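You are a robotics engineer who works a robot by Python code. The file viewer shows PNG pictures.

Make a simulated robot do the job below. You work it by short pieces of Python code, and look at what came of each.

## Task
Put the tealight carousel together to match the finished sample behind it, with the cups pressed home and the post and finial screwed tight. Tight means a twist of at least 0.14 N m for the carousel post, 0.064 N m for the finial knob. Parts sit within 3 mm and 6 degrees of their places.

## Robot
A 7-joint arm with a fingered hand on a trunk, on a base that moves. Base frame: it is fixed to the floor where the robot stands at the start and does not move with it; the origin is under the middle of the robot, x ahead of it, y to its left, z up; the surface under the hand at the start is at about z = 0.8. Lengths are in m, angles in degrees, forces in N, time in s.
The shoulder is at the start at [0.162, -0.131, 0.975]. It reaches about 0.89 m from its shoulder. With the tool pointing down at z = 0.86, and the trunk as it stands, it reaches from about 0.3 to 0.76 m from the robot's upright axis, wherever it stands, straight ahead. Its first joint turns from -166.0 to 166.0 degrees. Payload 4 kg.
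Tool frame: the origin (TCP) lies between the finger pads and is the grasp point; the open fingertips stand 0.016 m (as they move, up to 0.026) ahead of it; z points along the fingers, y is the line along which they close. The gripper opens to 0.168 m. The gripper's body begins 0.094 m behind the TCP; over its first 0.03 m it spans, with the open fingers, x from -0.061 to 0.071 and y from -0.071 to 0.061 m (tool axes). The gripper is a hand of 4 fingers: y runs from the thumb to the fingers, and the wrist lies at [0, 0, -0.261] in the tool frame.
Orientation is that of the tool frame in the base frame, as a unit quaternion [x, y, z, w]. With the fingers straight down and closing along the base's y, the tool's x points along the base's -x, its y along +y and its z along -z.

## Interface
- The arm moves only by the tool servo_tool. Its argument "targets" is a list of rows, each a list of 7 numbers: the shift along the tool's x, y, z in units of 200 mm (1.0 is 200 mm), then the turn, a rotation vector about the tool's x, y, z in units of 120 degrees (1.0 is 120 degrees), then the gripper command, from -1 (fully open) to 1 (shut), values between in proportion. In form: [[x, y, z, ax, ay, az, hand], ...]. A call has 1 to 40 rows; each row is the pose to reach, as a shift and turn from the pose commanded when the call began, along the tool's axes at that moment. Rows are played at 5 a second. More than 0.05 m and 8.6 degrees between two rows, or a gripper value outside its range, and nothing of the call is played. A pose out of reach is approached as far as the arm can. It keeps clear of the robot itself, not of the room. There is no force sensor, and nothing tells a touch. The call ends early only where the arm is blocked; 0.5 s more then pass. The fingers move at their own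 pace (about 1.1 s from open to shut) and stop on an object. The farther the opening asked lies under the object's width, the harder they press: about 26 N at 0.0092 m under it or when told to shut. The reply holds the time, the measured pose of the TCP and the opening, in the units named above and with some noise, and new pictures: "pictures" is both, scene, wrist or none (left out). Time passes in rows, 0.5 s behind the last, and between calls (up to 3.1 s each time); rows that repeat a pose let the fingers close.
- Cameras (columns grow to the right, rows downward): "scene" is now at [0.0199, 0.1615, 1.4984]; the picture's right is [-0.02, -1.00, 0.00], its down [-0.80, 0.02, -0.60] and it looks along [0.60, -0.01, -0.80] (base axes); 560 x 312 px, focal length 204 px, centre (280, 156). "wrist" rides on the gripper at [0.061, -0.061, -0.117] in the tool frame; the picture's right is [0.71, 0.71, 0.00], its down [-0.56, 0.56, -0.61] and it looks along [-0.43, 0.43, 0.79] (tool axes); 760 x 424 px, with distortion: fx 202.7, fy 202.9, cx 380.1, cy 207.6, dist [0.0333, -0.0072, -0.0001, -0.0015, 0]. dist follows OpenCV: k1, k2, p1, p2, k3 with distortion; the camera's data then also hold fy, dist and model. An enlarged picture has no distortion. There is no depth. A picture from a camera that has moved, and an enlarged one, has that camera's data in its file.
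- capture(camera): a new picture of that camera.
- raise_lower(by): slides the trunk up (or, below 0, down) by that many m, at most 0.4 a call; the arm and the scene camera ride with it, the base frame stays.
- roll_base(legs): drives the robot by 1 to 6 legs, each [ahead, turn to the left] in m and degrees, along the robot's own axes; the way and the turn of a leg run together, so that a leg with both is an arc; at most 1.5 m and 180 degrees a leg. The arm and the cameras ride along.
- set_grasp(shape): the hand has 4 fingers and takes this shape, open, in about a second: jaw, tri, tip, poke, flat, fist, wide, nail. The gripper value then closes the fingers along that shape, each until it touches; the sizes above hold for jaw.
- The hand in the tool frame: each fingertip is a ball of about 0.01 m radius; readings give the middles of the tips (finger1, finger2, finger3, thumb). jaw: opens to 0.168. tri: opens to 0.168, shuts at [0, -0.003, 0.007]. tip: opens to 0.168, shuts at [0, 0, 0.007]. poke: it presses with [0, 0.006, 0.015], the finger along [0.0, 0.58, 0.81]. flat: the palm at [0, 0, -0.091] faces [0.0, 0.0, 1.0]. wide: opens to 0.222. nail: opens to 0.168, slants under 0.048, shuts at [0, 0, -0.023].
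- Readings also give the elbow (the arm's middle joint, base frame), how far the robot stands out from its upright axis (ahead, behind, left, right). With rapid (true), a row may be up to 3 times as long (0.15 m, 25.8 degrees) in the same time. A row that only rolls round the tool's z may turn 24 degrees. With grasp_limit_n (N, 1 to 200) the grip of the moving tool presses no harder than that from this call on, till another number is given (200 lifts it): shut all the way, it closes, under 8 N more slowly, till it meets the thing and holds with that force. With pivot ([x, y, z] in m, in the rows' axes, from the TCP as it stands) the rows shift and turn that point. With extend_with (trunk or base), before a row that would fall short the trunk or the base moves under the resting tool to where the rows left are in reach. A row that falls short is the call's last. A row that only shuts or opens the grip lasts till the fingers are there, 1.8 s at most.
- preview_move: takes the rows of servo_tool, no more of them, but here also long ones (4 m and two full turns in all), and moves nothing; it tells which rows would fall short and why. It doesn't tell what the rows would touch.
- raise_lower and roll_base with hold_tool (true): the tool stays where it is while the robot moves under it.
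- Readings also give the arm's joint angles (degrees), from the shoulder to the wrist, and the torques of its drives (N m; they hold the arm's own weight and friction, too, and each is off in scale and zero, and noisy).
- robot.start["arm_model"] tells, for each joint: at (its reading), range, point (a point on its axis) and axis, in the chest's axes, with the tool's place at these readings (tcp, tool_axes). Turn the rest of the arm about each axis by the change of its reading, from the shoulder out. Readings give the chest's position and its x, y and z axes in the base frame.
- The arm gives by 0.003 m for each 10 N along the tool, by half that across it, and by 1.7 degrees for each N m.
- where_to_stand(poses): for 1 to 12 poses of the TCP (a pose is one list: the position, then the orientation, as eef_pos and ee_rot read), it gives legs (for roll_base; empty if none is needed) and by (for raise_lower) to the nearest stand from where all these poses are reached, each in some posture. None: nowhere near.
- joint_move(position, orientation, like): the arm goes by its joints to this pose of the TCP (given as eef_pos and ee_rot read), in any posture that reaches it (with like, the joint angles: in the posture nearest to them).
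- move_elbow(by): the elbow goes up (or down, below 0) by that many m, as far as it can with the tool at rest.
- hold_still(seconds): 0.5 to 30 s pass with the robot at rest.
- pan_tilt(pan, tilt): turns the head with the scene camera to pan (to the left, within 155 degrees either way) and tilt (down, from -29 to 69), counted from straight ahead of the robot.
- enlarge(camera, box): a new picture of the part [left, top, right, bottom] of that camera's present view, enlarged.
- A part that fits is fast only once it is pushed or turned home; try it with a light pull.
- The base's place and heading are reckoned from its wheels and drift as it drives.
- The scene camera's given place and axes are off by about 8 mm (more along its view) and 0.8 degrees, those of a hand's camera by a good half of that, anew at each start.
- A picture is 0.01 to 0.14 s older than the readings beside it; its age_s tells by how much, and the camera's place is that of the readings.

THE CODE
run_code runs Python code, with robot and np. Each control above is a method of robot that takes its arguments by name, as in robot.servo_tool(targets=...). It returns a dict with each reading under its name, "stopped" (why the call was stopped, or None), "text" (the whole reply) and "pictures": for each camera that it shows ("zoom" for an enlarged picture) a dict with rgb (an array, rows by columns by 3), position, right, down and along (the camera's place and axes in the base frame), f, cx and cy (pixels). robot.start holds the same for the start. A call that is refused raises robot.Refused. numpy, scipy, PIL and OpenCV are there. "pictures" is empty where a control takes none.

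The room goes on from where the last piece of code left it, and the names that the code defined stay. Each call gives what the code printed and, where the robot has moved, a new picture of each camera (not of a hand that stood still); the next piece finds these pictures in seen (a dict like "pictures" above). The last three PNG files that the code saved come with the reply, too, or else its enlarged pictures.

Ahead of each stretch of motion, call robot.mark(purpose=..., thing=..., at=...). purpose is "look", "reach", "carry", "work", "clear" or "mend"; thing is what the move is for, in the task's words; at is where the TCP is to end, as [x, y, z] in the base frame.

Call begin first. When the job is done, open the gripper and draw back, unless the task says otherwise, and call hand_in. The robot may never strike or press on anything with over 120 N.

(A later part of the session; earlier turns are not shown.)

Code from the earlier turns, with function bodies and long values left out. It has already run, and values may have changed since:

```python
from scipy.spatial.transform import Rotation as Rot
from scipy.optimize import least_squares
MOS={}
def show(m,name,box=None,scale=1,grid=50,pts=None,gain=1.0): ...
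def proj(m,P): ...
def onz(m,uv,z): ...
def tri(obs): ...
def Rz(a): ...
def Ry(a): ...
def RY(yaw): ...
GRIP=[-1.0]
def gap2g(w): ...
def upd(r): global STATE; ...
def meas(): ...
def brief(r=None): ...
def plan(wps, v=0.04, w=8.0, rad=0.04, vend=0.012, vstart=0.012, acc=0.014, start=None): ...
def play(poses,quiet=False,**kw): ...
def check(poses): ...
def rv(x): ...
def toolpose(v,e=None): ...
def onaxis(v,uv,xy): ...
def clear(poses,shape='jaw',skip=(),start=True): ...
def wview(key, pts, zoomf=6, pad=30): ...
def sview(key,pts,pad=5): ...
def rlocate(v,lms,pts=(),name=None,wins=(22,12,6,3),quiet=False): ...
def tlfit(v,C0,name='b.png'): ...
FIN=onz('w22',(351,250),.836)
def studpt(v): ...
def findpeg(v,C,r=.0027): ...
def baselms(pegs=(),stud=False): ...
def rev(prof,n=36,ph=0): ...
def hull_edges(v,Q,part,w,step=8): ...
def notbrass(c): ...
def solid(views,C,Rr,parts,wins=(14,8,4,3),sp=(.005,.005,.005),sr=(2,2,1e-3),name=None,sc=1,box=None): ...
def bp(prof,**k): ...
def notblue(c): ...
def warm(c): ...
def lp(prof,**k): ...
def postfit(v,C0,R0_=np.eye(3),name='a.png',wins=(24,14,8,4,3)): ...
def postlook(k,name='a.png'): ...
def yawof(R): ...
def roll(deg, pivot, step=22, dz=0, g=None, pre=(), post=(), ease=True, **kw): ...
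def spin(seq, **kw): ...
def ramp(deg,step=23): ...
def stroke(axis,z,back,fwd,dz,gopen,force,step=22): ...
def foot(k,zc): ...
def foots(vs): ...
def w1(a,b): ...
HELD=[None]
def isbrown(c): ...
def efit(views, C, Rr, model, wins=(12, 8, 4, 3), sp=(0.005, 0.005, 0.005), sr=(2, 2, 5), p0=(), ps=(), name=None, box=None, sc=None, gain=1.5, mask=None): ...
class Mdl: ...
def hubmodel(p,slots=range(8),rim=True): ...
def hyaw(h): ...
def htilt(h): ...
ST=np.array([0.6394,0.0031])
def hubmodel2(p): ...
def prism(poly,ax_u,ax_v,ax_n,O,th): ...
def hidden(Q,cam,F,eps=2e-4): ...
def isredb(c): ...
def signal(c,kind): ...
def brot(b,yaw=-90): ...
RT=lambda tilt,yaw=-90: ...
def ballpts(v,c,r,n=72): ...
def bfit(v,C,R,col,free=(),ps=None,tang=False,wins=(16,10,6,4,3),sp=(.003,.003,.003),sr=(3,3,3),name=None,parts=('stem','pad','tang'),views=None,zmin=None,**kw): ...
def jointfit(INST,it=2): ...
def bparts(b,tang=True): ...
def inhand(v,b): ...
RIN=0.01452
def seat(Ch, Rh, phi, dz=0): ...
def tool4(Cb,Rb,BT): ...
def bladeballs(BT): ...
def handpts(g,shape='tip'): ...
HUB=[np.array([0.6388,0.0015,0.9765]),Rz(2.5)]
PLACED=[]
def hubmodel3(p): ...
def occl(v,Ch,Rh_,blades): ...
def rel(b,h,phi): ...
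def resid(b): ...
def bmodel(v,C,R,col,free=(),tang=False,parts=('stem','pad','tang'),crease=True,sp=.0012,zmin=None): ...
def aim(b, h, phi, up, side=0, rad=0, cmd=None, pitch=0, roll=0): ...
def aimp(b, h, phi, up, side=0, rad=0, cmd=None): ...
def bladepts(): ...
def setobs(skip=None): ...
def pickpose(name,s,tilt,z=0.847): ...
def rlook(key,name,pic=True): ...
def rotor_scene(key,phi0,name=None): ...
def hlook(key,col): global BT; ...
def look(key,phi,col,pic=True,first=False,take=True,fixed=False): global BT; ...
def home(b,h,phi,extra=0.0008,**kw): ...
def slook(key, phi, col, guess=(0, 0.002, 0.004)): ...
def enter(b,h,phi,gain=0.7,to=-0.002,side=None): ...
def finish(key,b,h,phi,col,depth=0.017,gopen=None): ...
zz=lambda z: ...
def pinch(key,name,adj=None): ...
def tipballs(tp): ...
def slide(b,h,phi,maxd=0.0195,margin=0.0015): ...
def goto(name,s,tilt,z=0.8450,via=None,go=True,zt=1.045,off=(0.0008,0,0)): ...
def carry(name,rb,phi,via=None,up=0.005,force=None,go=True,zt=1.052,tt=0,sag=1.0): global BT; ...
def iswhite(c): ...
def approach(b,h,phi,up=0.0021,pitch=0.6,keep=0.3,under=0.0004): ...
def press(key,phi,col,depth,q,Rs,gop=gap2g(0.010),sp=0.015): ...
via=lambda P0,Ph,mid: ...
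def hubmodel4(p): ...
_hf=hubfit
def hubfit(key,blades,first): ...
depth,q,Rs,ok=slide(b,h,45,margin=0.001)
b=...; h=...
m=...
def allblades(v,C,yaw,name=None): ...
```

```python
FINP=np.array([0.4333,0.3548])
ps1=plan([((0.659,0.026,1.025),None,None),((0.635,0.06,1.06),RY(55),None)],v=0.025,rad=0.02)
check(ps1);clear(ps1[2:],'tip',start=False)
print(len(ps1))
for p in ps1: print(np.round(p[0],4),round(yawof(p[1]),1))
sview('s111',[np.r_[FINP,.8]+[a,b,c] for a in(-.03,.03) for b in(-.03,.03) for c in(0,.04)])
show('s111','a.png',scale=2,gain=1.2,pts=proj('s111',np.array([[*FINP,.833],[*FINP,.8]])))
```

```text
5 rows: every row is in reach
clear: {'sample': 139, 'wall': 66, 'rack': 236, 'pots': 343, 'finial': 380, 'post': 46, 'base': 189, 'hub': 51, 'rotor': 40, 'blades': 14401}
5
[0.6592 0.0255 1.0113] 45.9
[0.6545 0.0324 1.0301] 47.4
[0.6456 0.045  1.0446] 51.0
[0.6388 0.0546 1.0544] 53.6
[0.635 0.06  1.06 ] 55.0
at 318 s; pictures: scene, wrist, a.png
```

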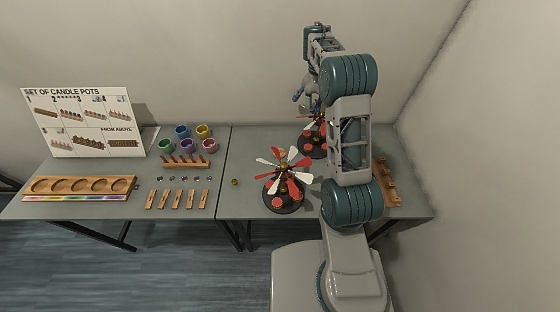

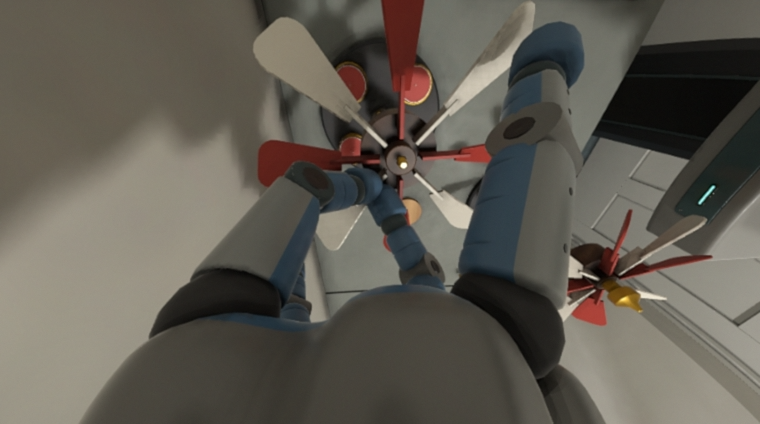

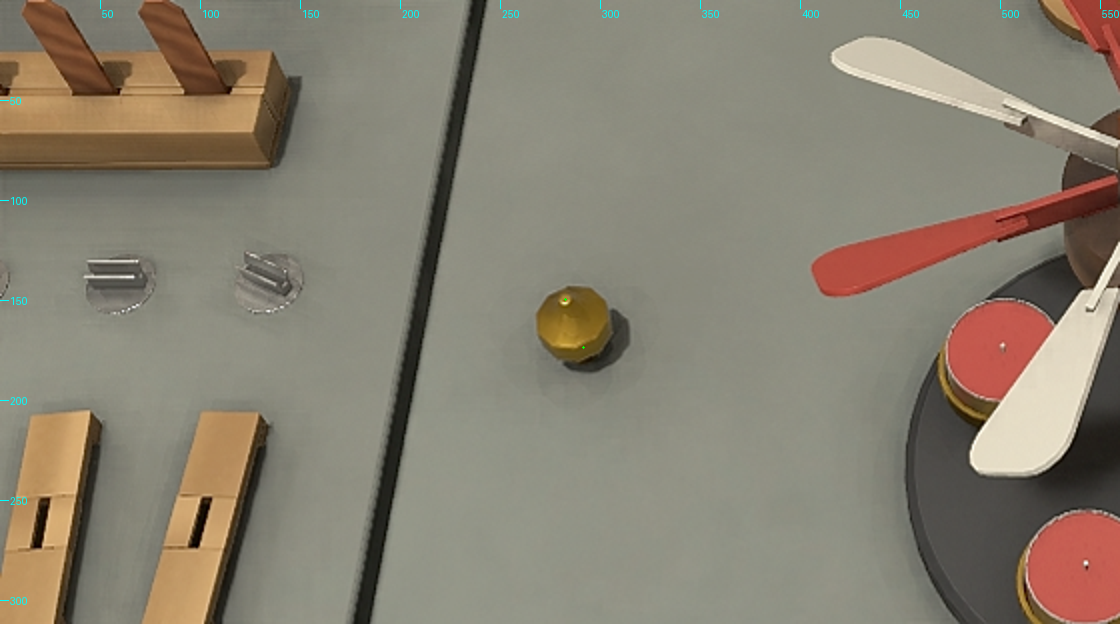

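```python
robot.mark(purpose='clear',thing='fan blades',at=[0.635,0.06,1.06])
ps1=plan([((0.6595,0.025,1.025),None,None),((0.635,0.06,1.06),RY(55),None)],v=0.02,vstart=0.008,acc=0.008,rad=0.015)
r=play(ps1)
robot.mark(purpose='reach',thing='finial knob',at=[0.4333,0.3548,0.822])
r=upd(robot.set_grasp(shape='jaw'));GRIP[0]=-1;brief()
wview('w112',[np.r_[ST,0.98]+[a,b_,0] for a in(-.1,.1) for b_ in(-.1,.1)]+[np.r_[ST,0.81]+[a,b_,0] for a in(-.08,.08) for b_ in(-.08,.08)])
show('w112','a.png',scale=min(1,1300/max(MOS['w112']['rgb'].shape[:2])),gain=1.2,grid=200)
```

```text
t 319.5 P [0.6334 0.0615 1.0591] err mm [-1.6  1.5 -0.9] rot err [-0.   -0.    0.03] gap 0.0002 stopped None
  q [-1.2, -6.8, 19.9, 80.4, -0.3, 79.7, -136.7] tau [0.77, 0.47, -11.97, -6.38, -0.06, 0.08, 0.02] chest [0.0006, -0.0007, 1.1025] base [0.0025, 0.0016, -0.2]
  tips [[0.0977, 0.0003, 0.0053], [-0.0001, 0.0063, 0.0051], [-0.0978, 0.0, 0.0047], [0.0, -0.0052, 0.0051]]
t 320.4 P [0.6333 0.0611 1.0592] err mm [-1.7  1.1 -0.8] rot err [0.1  0.05 0.03] gap 0.1667 stopped None
  q [-1.2, -6.7, 20.0, 80.3, -0.7, 79.7, -136.5] tau [0.57, 0.02, -12.19, -6.14, -0.06, -0.02, -0.01] chest [0.0003, -0.0008, 1.1025] base [0.0025, 0.0016, -0.2]
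  tips [[0.0945, -0.0004, 0.0062], [-0.0001, 0.0907, 0.0084], [-0.0923, -0.0005, 0.0053], [0.0008, -0.0895, 0.0078]]
at 320 s; pictures: scene, wrist, a.png
```

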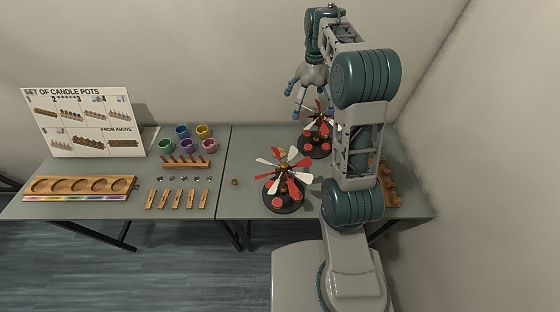

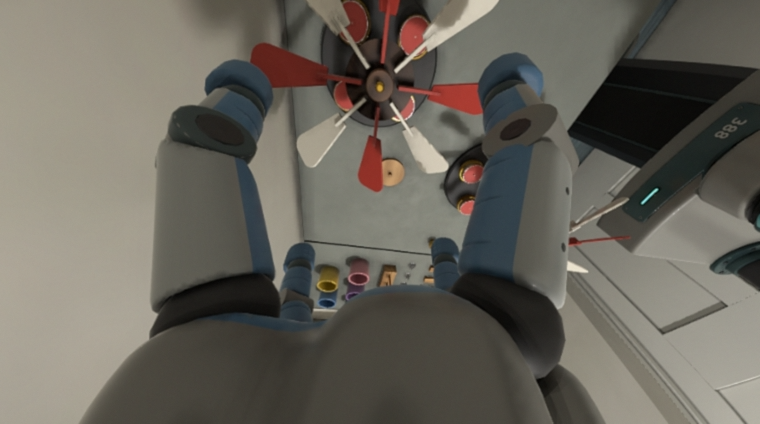

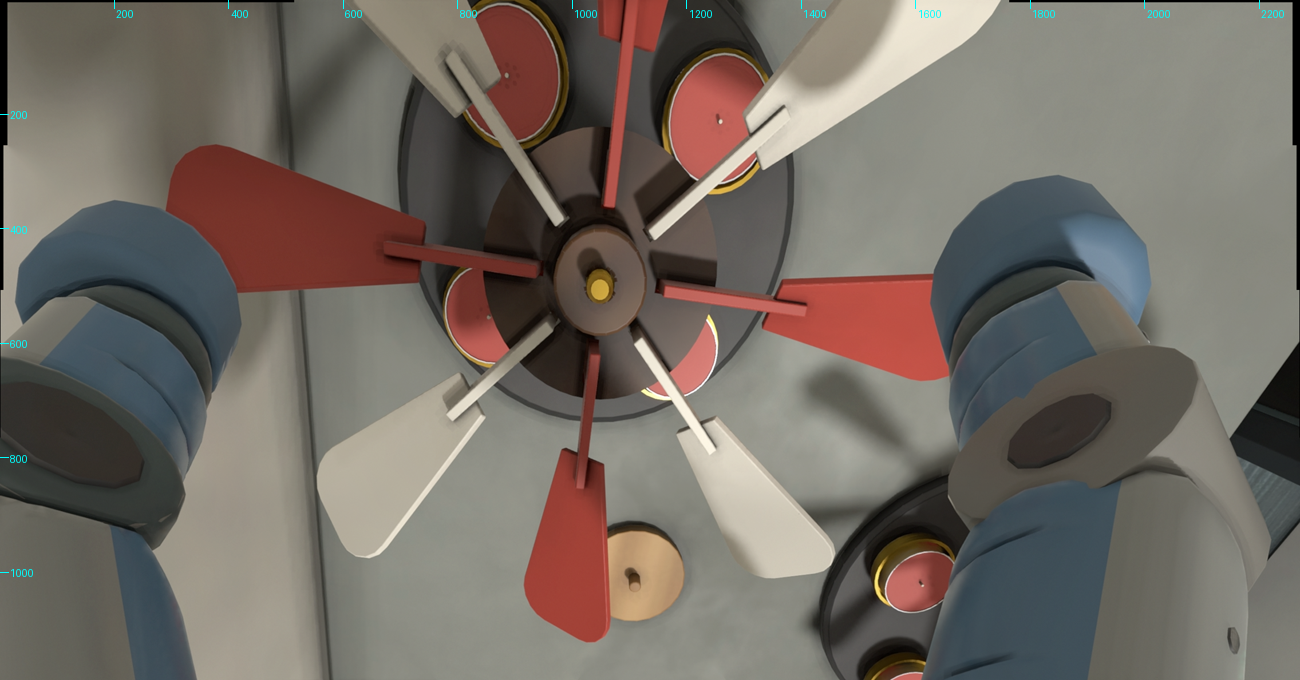

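```python
for uv in [(1049,505)]:
    print('spindle tip',onz('w112',uv,0.998))
try:
    rlocate('w112',baselms(),pts=[])
except Exception as e: print(e)
print('spindle tip',onz('w112',(1049,505),0.998))
allblades('w112',np.array([0.6392,0.0028,0.9759]),47.5,'a.png')
g5=gap2g(0.05)
psA=plan([((0.53,0.25,1.06),RY(80),gap2g(0.08)),((0.455,0.36,1.02),RY(97),g5),((*FINP,0.93),RY(100),g5),((*FINP,0.865),None,None)],v=0.045,rad=[0.08,0.05,0.04,0])
check(psA);clear(psA,'jaw')
for p in psA: print(np.round(p[0],4),round(yawof(p[1]),1),round(p[2],2))
```

```text
spindle tip [0.6384 0.003  0.998 ]
w112 located [ 0.96 -0.06  0.1 ] [-0.04 -0.03  0.03] sd [0.25 0.22 0.32] ([(7, 0.3), (6, 1.0), (19, 0.5), (78, 0.3)], [])
spindle tip [0.6395 0.0029 0.998 ]
0 white dir 48.2 r 15.4 top above hub face 12.5 [ 1.3  1.1 -0. ] 108 96
1 red dir 47.7 r 15.1 top above hub face 14.3 [-1.3  2.   0. ] 121 120
2 white dir 47.6 r 15.0 top above hub face 13.3 [ 0.1  1.5 -0. ] 97 93
3 red dir 47.6 r 14.7 top above hub face 14.7 [-1.4  2.1  0. ] 86 80
4 white dir 47.7 r 14.6 top above hub face 12.2 [-1.5  0.8  0. ] 80 74
5 red dir 47.6 r 14.4 top above hub face 14.3 [-0.   1.5  0. ] 56 55
6 white dir 47.3 r 14.2 top above hub face 16.6 [ 0.7  1.7 -0. ] 65 57
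7 red dir 47.5 r 15.3 top above hub face 13.3 [ 1.1  1.9 -0. ] 95 93
15 rows: every row is in reach
clear: {'sample': 29, 'wall': 63, 'rack': 250, 'pots': 56, 'finial': (18, [0.43, 0.35, 0.86]), 'post': 66, 'base': 202, 'hub': 70, 'rotor': 47, 'blades': 14346}
[0.6291 0.0706 1.06  ] 56.4 -0.94
[0.617  0.0925 1.06  ] 59.3 -0.82
[0.5988 0.1256 1.06  ] 63.6 -0.64
[0.5779 0.1633 1.06  ] 68.6 -0.43
[0.557  0.2009 1.0595] 73.6 -0.22
[0.5353 0.238  1.0562] 78.8 -0.0
[0.5129 0.2741 1.0494] 83.9 0.13
[0.4899 0.3088 1.0386] 89.1 0.24
[0.4667 0.341  1.0224] -265.3 0.36
[0.4479 0.3572 0.9883] -262.0 0.4
[0.4385 0.3561 0.9492] -260.6 0.4
[0.4344 0.3551 0.9168] -260.0 0.4
[0.4333 0.3548 0.8919] -260.0 0.4
[0.4333 0.3548 0.8746] -260.0 0.4
[0.4333 0.3548 0.865 ] -260.0 0.4
at 320 s; pictures: scene, wrist, a.png
```

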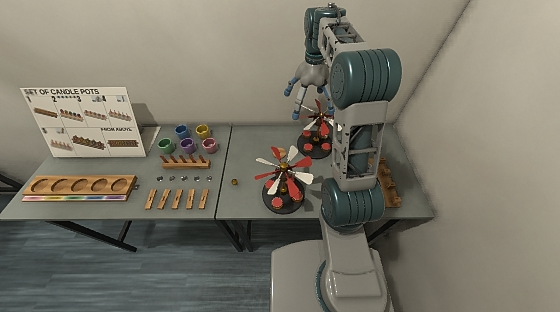

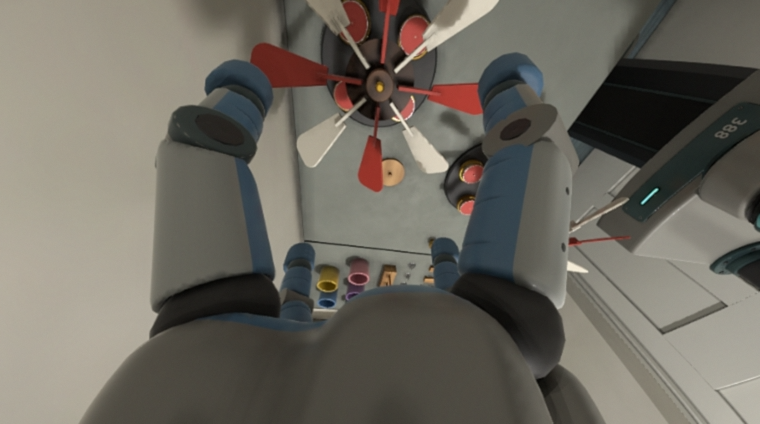

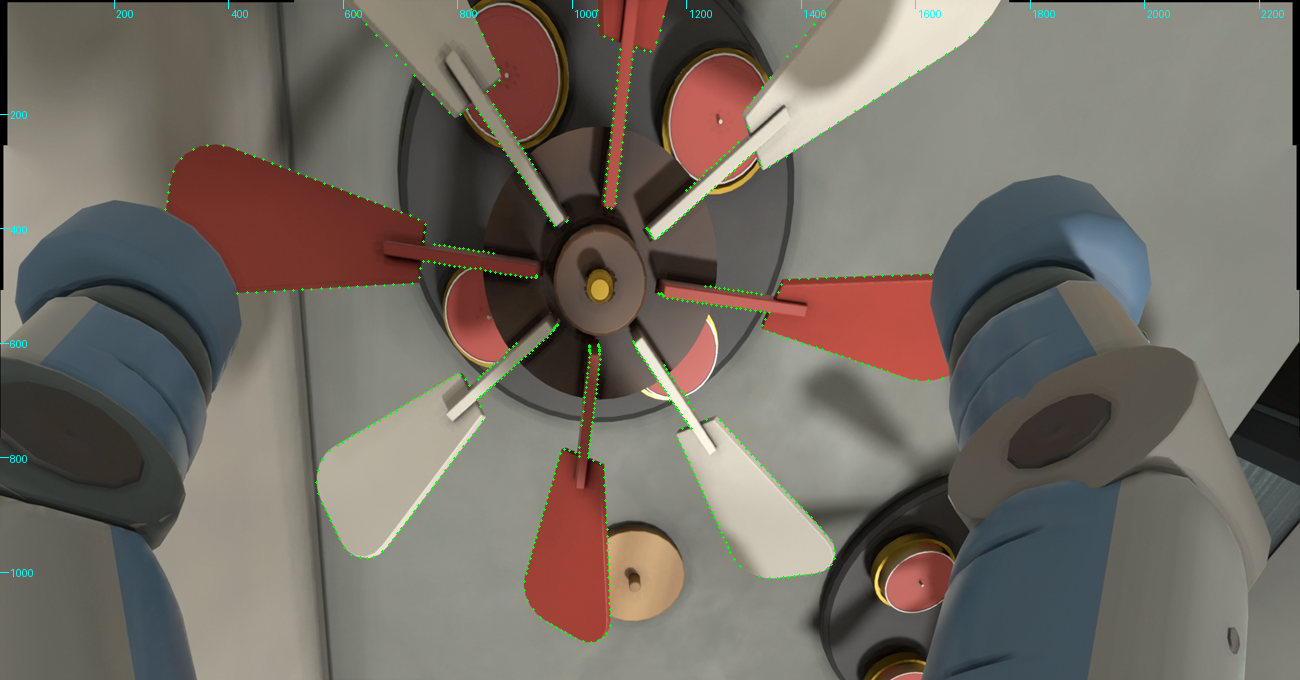

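```python
psA=plan([((0.54,0.25,1.06),RY(80),gap2g(0.07)),((0.46,0.365,1.02),RY(97),g5),((*FINP,0.93),RY(100),g5),((*FINP,0.855),None,None)],v=0.045,rad=[0.08,0.05,0.04,0])
ok=check(psA);c=clear(psA,'jaw',skip=('finial',))
if ok and c>0.02:
    robot.mark(purpose='reach',thing='finial knob',at=[0.4333,0.3548,0.822])
    r=play(psA)
    wview('w113',[np.r_[FINP,.8]+[a,b,c] for a in(-.02,.02) for b in(-.02,.02) for c in(0,.04)])
    show('w113','a.png',scale=2,gain=1.2,grid=50,pts=proj('w113',np.array([[*FINP,.833],[*FINP,.8]])))
    sview('s113',[np.r_[ST,0.98]+[a,b_,0] for a in(-.1,.1) for b_ in(-.1,.1)]+[np.r_[ST,0.8]+[a,b_,0] for a in(-.08,.08) for b_ in(-.08,.08)],pad=2)
    show('s113','b.png',scale=2,gain=1.2)
```

```text
15 rows: every row is in reach
clear: {'sample': 30, 'wall': 62, 'rack': 251, 'pots': 51, 'post': 66, 'base': 202, 'hub': 70, 'rotor': 47, 'blades': 14340}
t 323.9 P [0.4327 0.3556 0.8561] err mm [-0.6  0.8  1.1] rot err [-0.16 -0.01 -0.1 ] gap 0.0493 stopped None
  q [-21.0, -32.7, 28.8, 111.8, 0.1, 39.5, -136.3] tau [0.4, 0.27, -11.67, -4.7, 0.11, 0.04, -0.04] chest [0.0002, -0.0008, 1.1025] base [0.0025, 0.0016, -0.2]
  tips [[0.0341, -0.0003, 0.0071], [0.0006, 0.0343, 0.0062], [-0.0338, -0.0002, 0.0068], [0.0001, -0.0346, 0.0078]]
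at 324 s; pictures: scene, wrist, a.png, b.png
```

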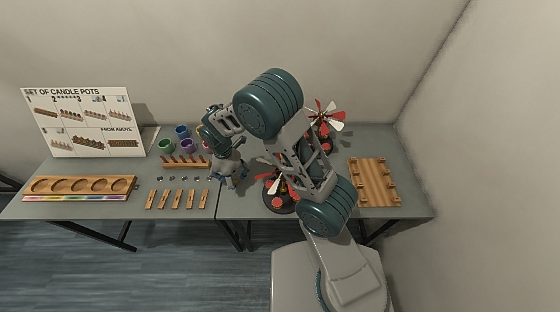

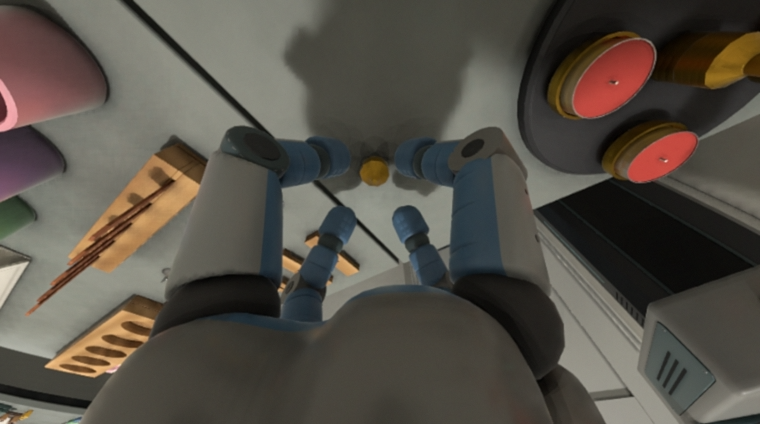

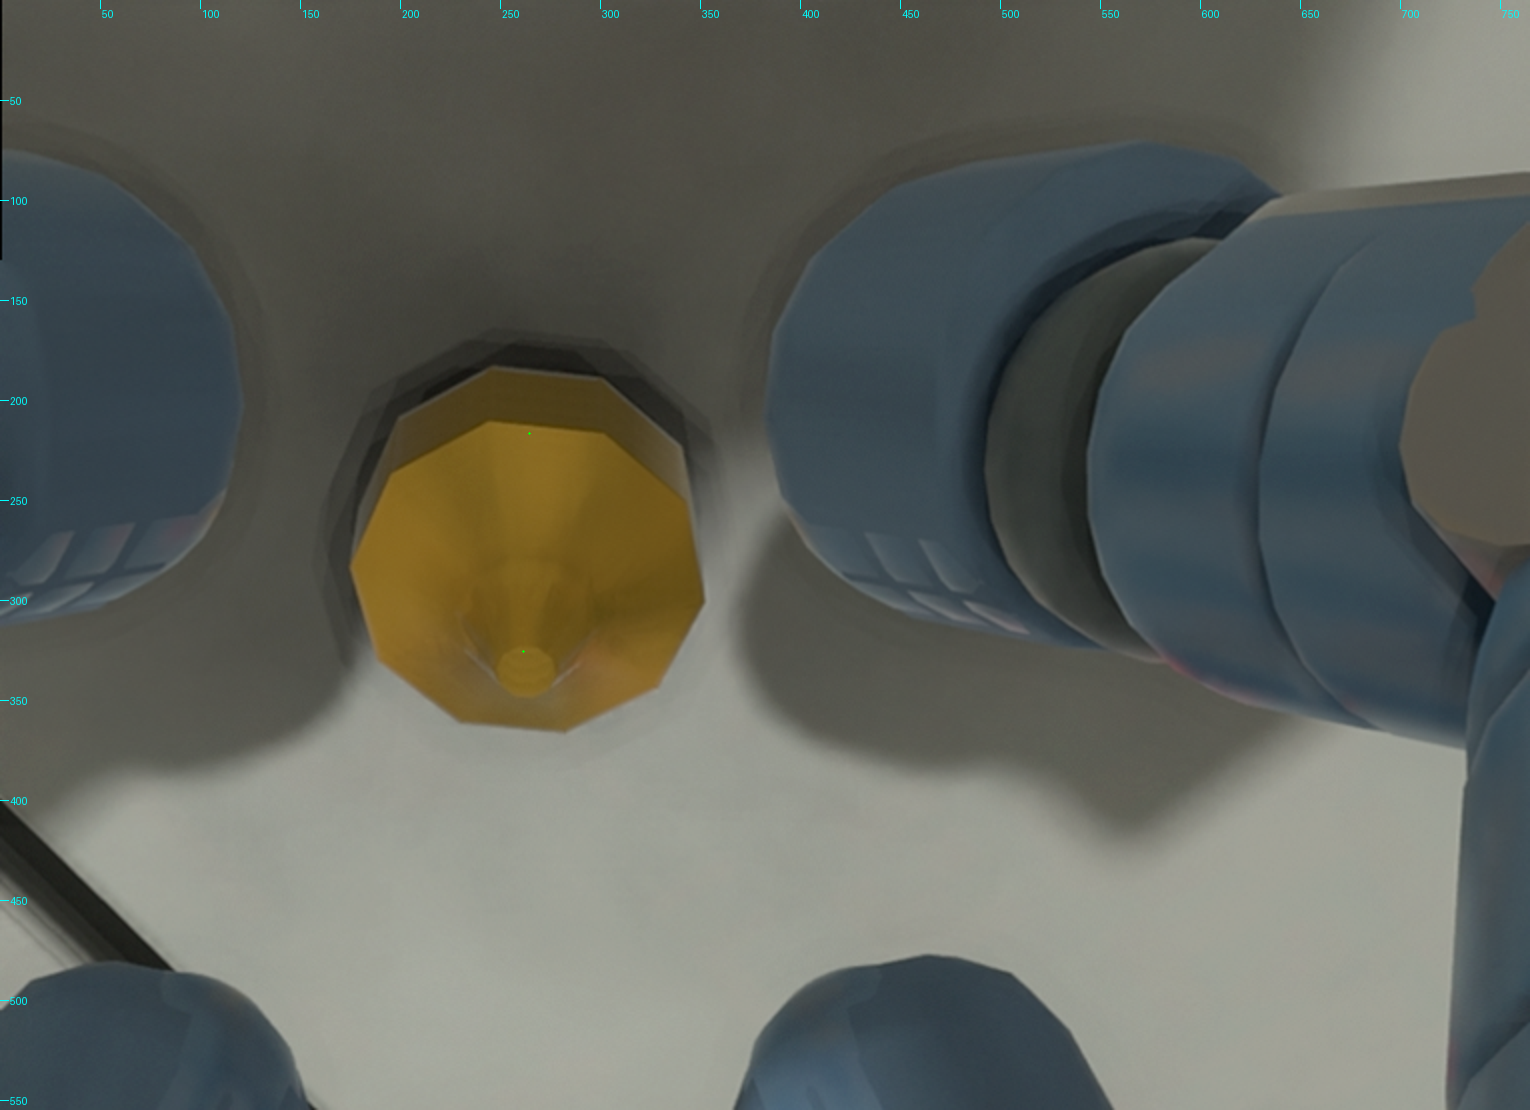

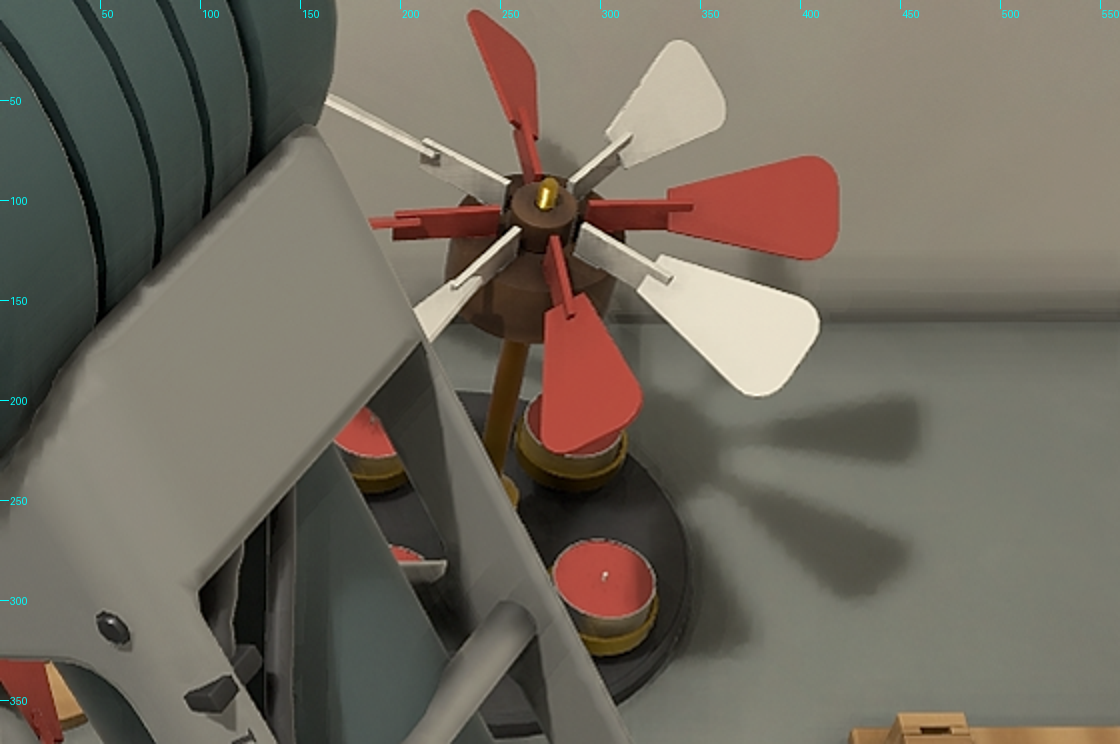

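```python
top=np.array([(490,421),(604,434),(684,498),(705,601),(658,686),(566,731),(459,721),(379,660),(351,568),(391,472)])/2
low={0:(493,366),1:(601,377),2:(682,445),9:(400,417)}
tip=np.array([526,671])/2
show('s111','c.png',[250,130,330,200],12,grid=10,gain=1.3)
def fitfin(v,top,low,tip,zt=None,sgn=1):
    def f(x):
        cx,cy,z1,z0,zt_,R_,a=x
        ang=np.radians(a+sgn*36*np.arange(10));T=np.c_[cx+R_*np.cos(ang),cy+R_*np.sin(ang),np.full(10,z1)]
        r=[(proj(v,T)-top).ravel()]
        for k,u in low.items(): r.append(proj(v,np.r_[T[k,:2],z0])-np.array(u)/2)
        r.append(proj(v,np.array([cx,cy,zt_]))-tip)
        r.append([(z1-zt)/.0001])
        return np.concatenate(r)
    a0=np.degrees(np.arctan2(*(onz(v,top[0],.82)-np.r_[FINP,0])[1::-1]))
    s=least_squares(f,[*FINP,.82,.81,.833,.0125,a0],x_scale=[1e-3]*6+[1]);return s.x,np.sqrt(np.mean(s.fun**2))
for zt in(.818,.820,.822,.824):
    for sg in(1,-1):
        x,r=fitfin('w113',top,low,tip,zt,sg)
        if r<5: print(sg,np.round(x,4),round(r,2))
print(meas()[0],yawof(meas()[1]))
```

```text
-1 [  0.4307   0.3564   0.818    0.8089   0.8303   0.0127 -23.554 ] 0.6
-1 [  0.4316   0.3558   0.82     0.811    0.8322   0.0125 -23.554 ] 0.6
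-1 [  0.4324   0.3551   0.822    0.8131   0.834    0.0124 -23.554 ] 0.6
-1 [  0.4333   0.3545   0.824    0.8153   0.8359   0.0122 -23.554 ] 0.6
[0.4327 0.3556 0.8561] -260.0956588990543
at 324 s; pictures: c.png
```

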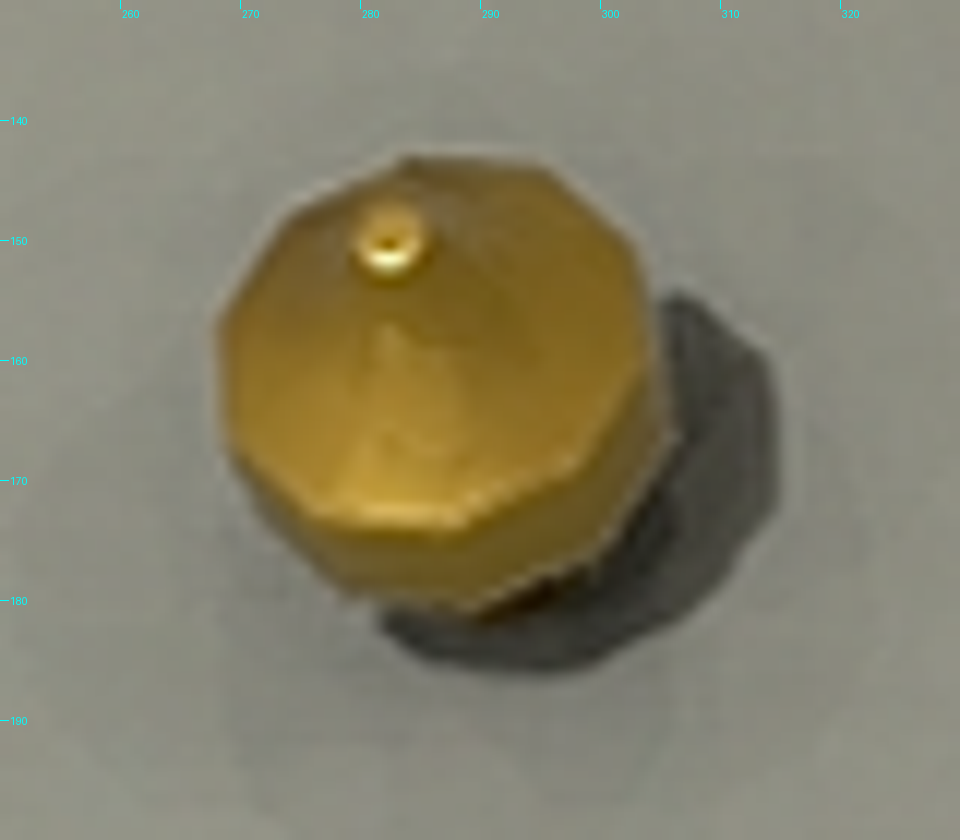

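```python
print(tri([('s111',(282.3,149.8)),('w113',tip)]))
G=np.array([0.4326,0.3548,0.8222])
g36=gap2g(0.036)
ps=plan([(G,RY(93.5),g36)],v=0.015,vstart=0.008,vend=0.005,acc=0.006)
ok=check(ps);c=clear(ps,'jaw',skip=('finial',))
if ok and c>0.015:
    robot.mark(purpose='reach',thing='finial knob',at=list(map(float,G)))
    r=play(ps+[(G,RY(93.5),g36),(G,RY(93.5),1.0)],grasp_limit_n=5)
    wview('w114',[np.r_[FINP,.8]+[a,b,c] for a in(-.02,.02) for b in(-.02,.02) for c in(0,.04)])
    show('w114','a.png',scale=1.5,gain=1.3,grid=50)
```

```text
(array([0.4326, 0.3549, 0.8344]), [np.float64(0.1), np.float64(0.1)])
5 rows: every row is in reach
clear: {'sample': 38, 'wall': 253, 'rack': 407, 'pots': 35, 'post': 291, 'base': 236, 'hub': 272, 'rotor': 207, 'blades': 14451}
t 326.4 P [0.4327 0.355  0.8222] err mm [0.1 0.2 0. ] rot err [-0.    0.16 -0.1 ] gap 0.0183 stopped None
  q [-21.6, -31.7, 33.7, 112.1, -0.2, 34.3, -130.0] tau [0.13, -0.06, -12.45, -4.05, -0.07, -0.09, -0.02] chest [0.0004, -0.0007, 1.1025] base [0.0025, 0.0016, -0.2]
  tips [[0.02, -0.0002, 0.0069], [-0.0003, 0.0203, 0.0069], [-0.0185, -0.0006, 0.0058], [-0.0004, -0.0184, 0.0075]]
at 326 s; pictures: scene, wrist, a.png
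```

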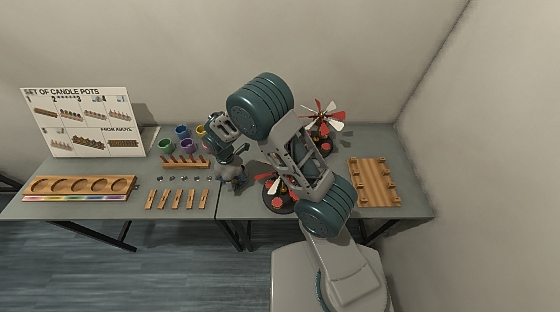

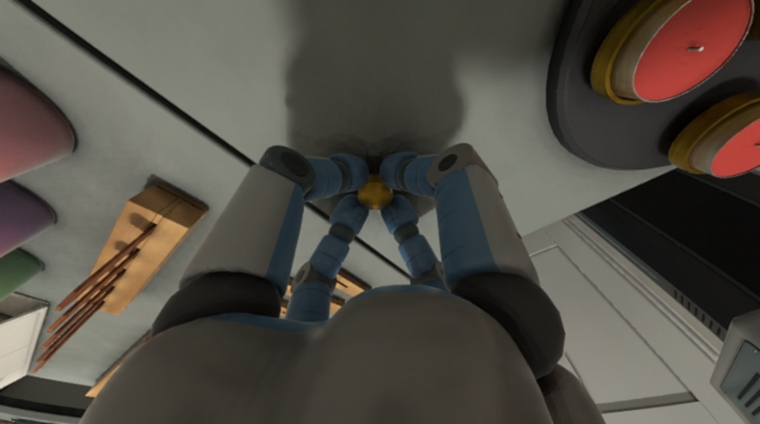

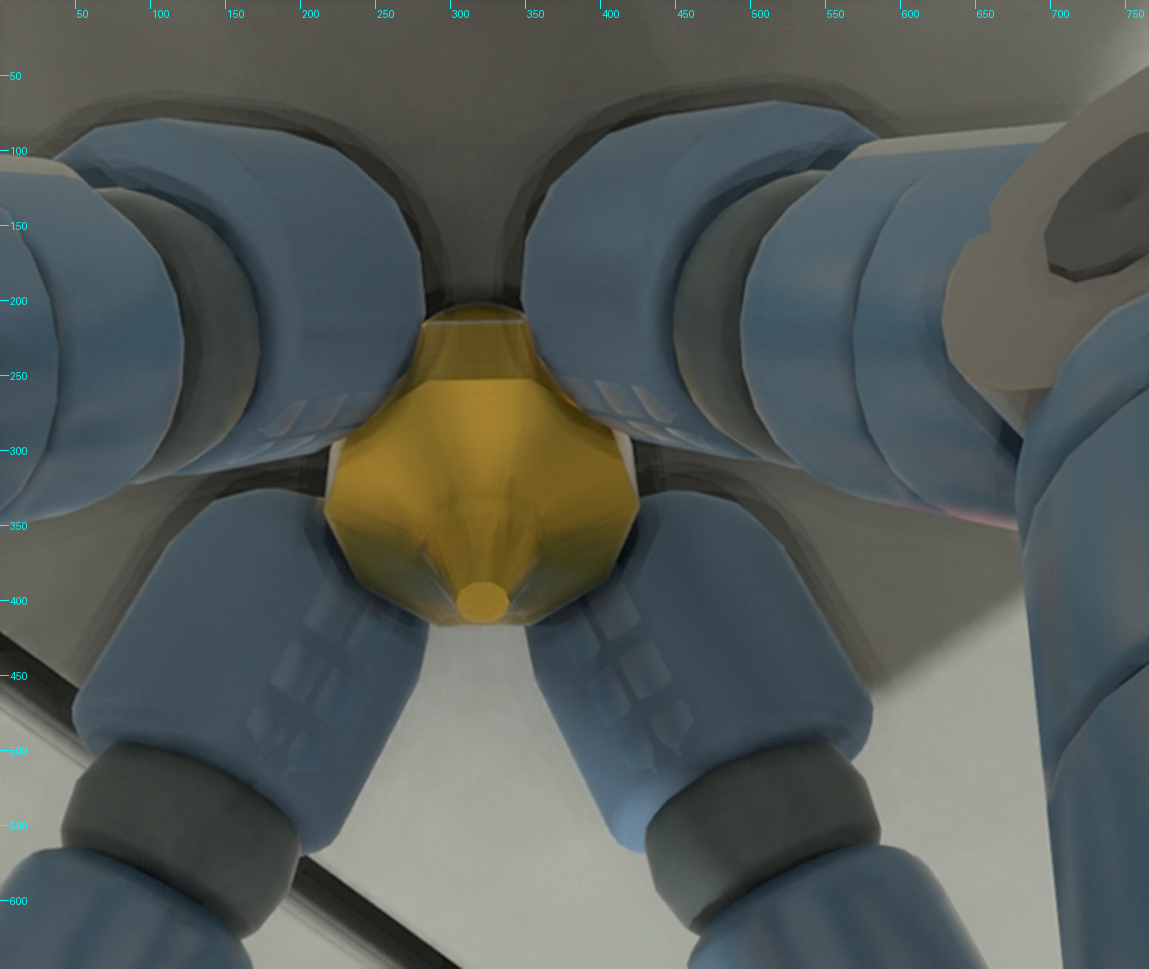

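```python
def finfit(v,top,low,tip,a0,R_=.0124,hb=.0089,ht=.012,tiltsd=3,C0=None,bot=None):
    # top/low: dict vertex index -> pixel. pose of the middle of the band's top ring
    Pt,Rt=toolpose(v)
    C0=Pt if C0 is None else C0
    def f(x):
        Rr=rv(np.r_[x[3],x[4],0])@Rz(x[5]);C=x[:3]
        ang=np.radians(-36*np.arange(10));T=np.c_[R_*np.cos(ang),R_*np.sin(ang),np.zeros(10)]
        r=[proj(v,C+Rr@T[k])-u for k,u in top.items()]+[proj(v,C+Rr@(T[k]-[0,0,hb]))-u for k,u in low.items()]+[proj(v,C+Rr@[0,0,ht])-tip]
        return np.r_[np.concatenate(r),x[3:5]/np.radians(tiltsd)]
    s=least_squares(f,[*C0,0,0,a0],x_scale=[1e-3]*3+[.01,.01,1]);x=s.x
    Rr=rv(np.r_[x[3],x[4],0])
    print('ring',np.round(x[:3],4),'tilt',np.round(np.degrees(x[3:5]),2),'yaw',round(x[5],1),'rms',round(np.sqrt(np.mean(s.fun**2)),2),'in tool mm',np.round(1000*Rt.T@(x[:3]-Pt),2),'axis in tool',np.round(np.degrees(Rt.T@Rr[:,2]),1)[:2])
    return x,Rr
k=1/1.5
x,Rr=finfit('w114',{0:np.array((427,380))*k,1:np.array((530,379))*k,3:np.array((638,505))*k,4:np.array((607,580))*k,5:np.array((526,625))*k,6:np.array((441,626))*k,7:np.array((358,582))*k,8:np.array((325,507))*k},{0:np.array((424,322))*k,1:np.array((527,321))*k},np.array((483,602))*k,-23.5)
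for rr in(.006,.007,.008,.009):
    a=np.radians(318.5);print(rr,onaxis('w114',np.array((478,304))*k,x[:2]+rr*np.array([np.cos(a),np.sin(a)])))
for i in range(3):
    upd(robot.capture(camera='wrist'));brief()
```

```text
ring [0.4316 0.3544 0.8206] tilt [ 0.83 -0.78] yaw -23.5 rms 1.22 in tool mm [0.55 1.13 1.64] axis in tool [0.8 1. ]
0.006 (np.float64(0.7984), np.float64(-0.4))
0.007 (np.float64(0.8002), np.float64(-0.4))
0.008 (np.float64(0.802), np.float64(-0.3))
0.009 (np.float64(0.8039), np.float64(-0.3))
t 326.4 P [0.4327 0.355  0.8222] err mm [0.1 0.2 0. ] rot err [-0.    0.16 -0.1 ] gap 0.0183 stopped None
  q [-21.6, -31.7, 33.7, 112.1, -0.2, 34.3, -130.0] tau [0.13, -0.06, -12.45, -4.05, -0.07, -0.09, -0.02] chest [0.0004, -0.0007, 1.1025] base [0.0025, 0.0016, -0.2]
  tips [[0.02, -0.0002, 0.0069], [-0.0003, 0.0203, 0.0069], [-0.0185, -0.0006, 0.0058], [-0.0004, -0.0184, 0.0075]]
t 326.4 P [0.4327 0.355  0.8222] err mm [0.1 0.2 0. ] rot err [-0.    0.16 -0.1 ] gap 0.0183 stopped None
  q [-21.6, -31.7, 33.7, 112.1, -0.2, 34.3, -130.0] tau [0.13, -0.06, -12.45, -4.05, -0.07, -0.09, -0.02] chest [0.0004, -0.0007, 1.1025] base [0.0025, 0.0016, -0.2]
  tips [[0.02, -0.0002, 0.0069], [-0.0003, 0.0203, 0.0069], [-0.0185, -0.0006, 0.0058], [-0.0004, -0.0184, 0.0075]]
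t 326.4 P [0.4327 0.355  0.8222] err mm [0.1 0.2 0. ] rot err [-0.    0.16 -0.1 ] gap 0.0183 stopped None
  q [-21.6, -31.7, 33.7, 112.1, -0.2, 34.3, -130.0] tau [0.13, -0.06, -12.45, -4.05, -0.07, -0.09, -0.02] chest [0.0004, -0.0007, 1.1025] base [0.0025, 0.0016, -0.2]
  tips [[0.02, -0.0002, 0.0069], [-0.0003, 0.0203, 0.0069], [-0.0185, -0.0006, 0.0058], [-0.0004, -0.0184, 0.0075]]
at 326 s; pictures: none, as the robot has not moved
```

```python
OFF=np.array([0.0006,0.0011,0.])
HELD[0]=np.array([[0.0006,0.0011,0.006,0.013],[0.0006,0.0011,0.016,0.008]])
Rh=RY(84)
Ph=np.r_[0.6386,0.0028,1.037]-Rh@OFF
psB=plan([((*G[:2],0.93),None,None),((0.46,0.365,1.03),RY(92),None),((0.55,0.23,1.062),RY(88),None),((Ph[0]-0.005,Ph[1]+0.012,1.062),RY(84.3),None),(Ph,Rh,None)],v=0.04,vstart=0.008,vend=0.006,acc=0.010,rad=[0.04,0.05,0.08,0.03,0])
ok=check(psB);c=clear(psB,'jaw',skip=('finial','pots'));print(Ph)
for p in psB: print(np.round(p[0],4),round(yawof(p[1])%360,1))
```

```text
20 rows: every row is in reach
clear: {'sample': 39, 'wall': 63, 'rack': 248, 'post': (15, [0.64, 0.0, 1.04]), 'base': 171, 'hub': (25, [0.64, 0.0, 1.04]), 'rotor': 28, 'blades': 14338}
[0.6398 0.0033 1.037 ]
[0.4326 0.3548 0.8311] 93.5
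[0.4326 0.3548 0.8499] 93.5
[0.4326 0.3548 0.8785] 93.5
[0.4338 0.3552 0.9163] 93.5
[0.4399 0.3575 0.9554] 93.1
[0.4504 0.3606 0.9936] 92.5
[0.4681 0.3491 1.0263] 91.7
[0.4901 0.3199 1.0407] 90.7
[0.5116 0.2874 1.0483] 89.7
[0.5321 0.254  1.0546] 88.7
[0.5508 0.2192 1.059 ] 87.8
[0.5678 0.1834 1.0614] 87.2
[0.5829 0.1467 1.062 ] 86.6
[0.5974 0.1098 1.062 ] 85.9
[0.6105 0.0768 1.062 ] 85.4
[0.6214 0.0492 1.062 ] 84.9
[0.63   0.0274 1.0597] 84.5
[0.6358 0.013  1.0512] 84.2
[0.6386 0.006  1.0422] 84.1
[0.6398 0.0033 1.037 ] 84.0
at 326 s; pictures: scene, wrist
```

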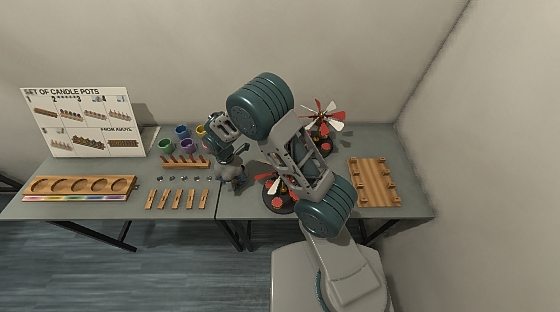

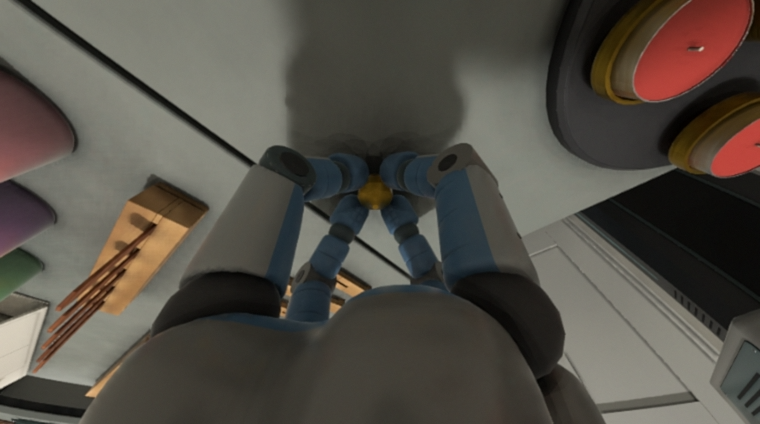

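```python
robot.mark(purpose='carry',thing='finial knob',at=[0.6398,0.0033,1.018])
r=play(psB)
wview('w115',[np.r_[ST,0.98]+[a,b_,0] for a in(-.09,.09) for b_ in(-.09,.09)]+[np.r_[ST,0.81]+[a,b_,0] for a in(-.07,.07) for b_ in(-.07,.07)]+[np.r_[ST,1.06]])
show('w115','a.png',scale=min(1,1300/max(MOS['w115']['rgb'].shape[:2])),gain=1.2,grid=200)
u=proj('w115',np.r_[ST,1.015]);show('w115','b.png',[int(u[0]-220),int(u[1]-260),int(u[0]+220),int(u[1]+260)],2,gain=1.3,grid=50,pts=proj('w115',np.array([[*ST,z] for z in(.988,.998)])))
```

```text
t 330.8 P [0.6415 0.0042 1.0386] err mm [1.7 0.9 1.6] rot err [-0.34 -0.31 -0.  ] gap 0.0185 stopped None
  q [8.5, -12.7, 21.5, 82.4, 1.1, 76.0, -170.9] tau [0.52, -0.31, -13.0, -5.97, 0.09, -0.11, -0.07] chest [0.0006, -0.0008, 1.1024] base [0.0025, 0.0016, -0.2]
  tips [[0.02, -0.0002, 0.0069], [-0.0003, 0.0203, 0.0069], [-0.0185, -0.0006, 0.0058], [-0.0004, -0.0184, 0.0075]]
at 331 s; pictures: scene, wrist, a.png, b.png
```

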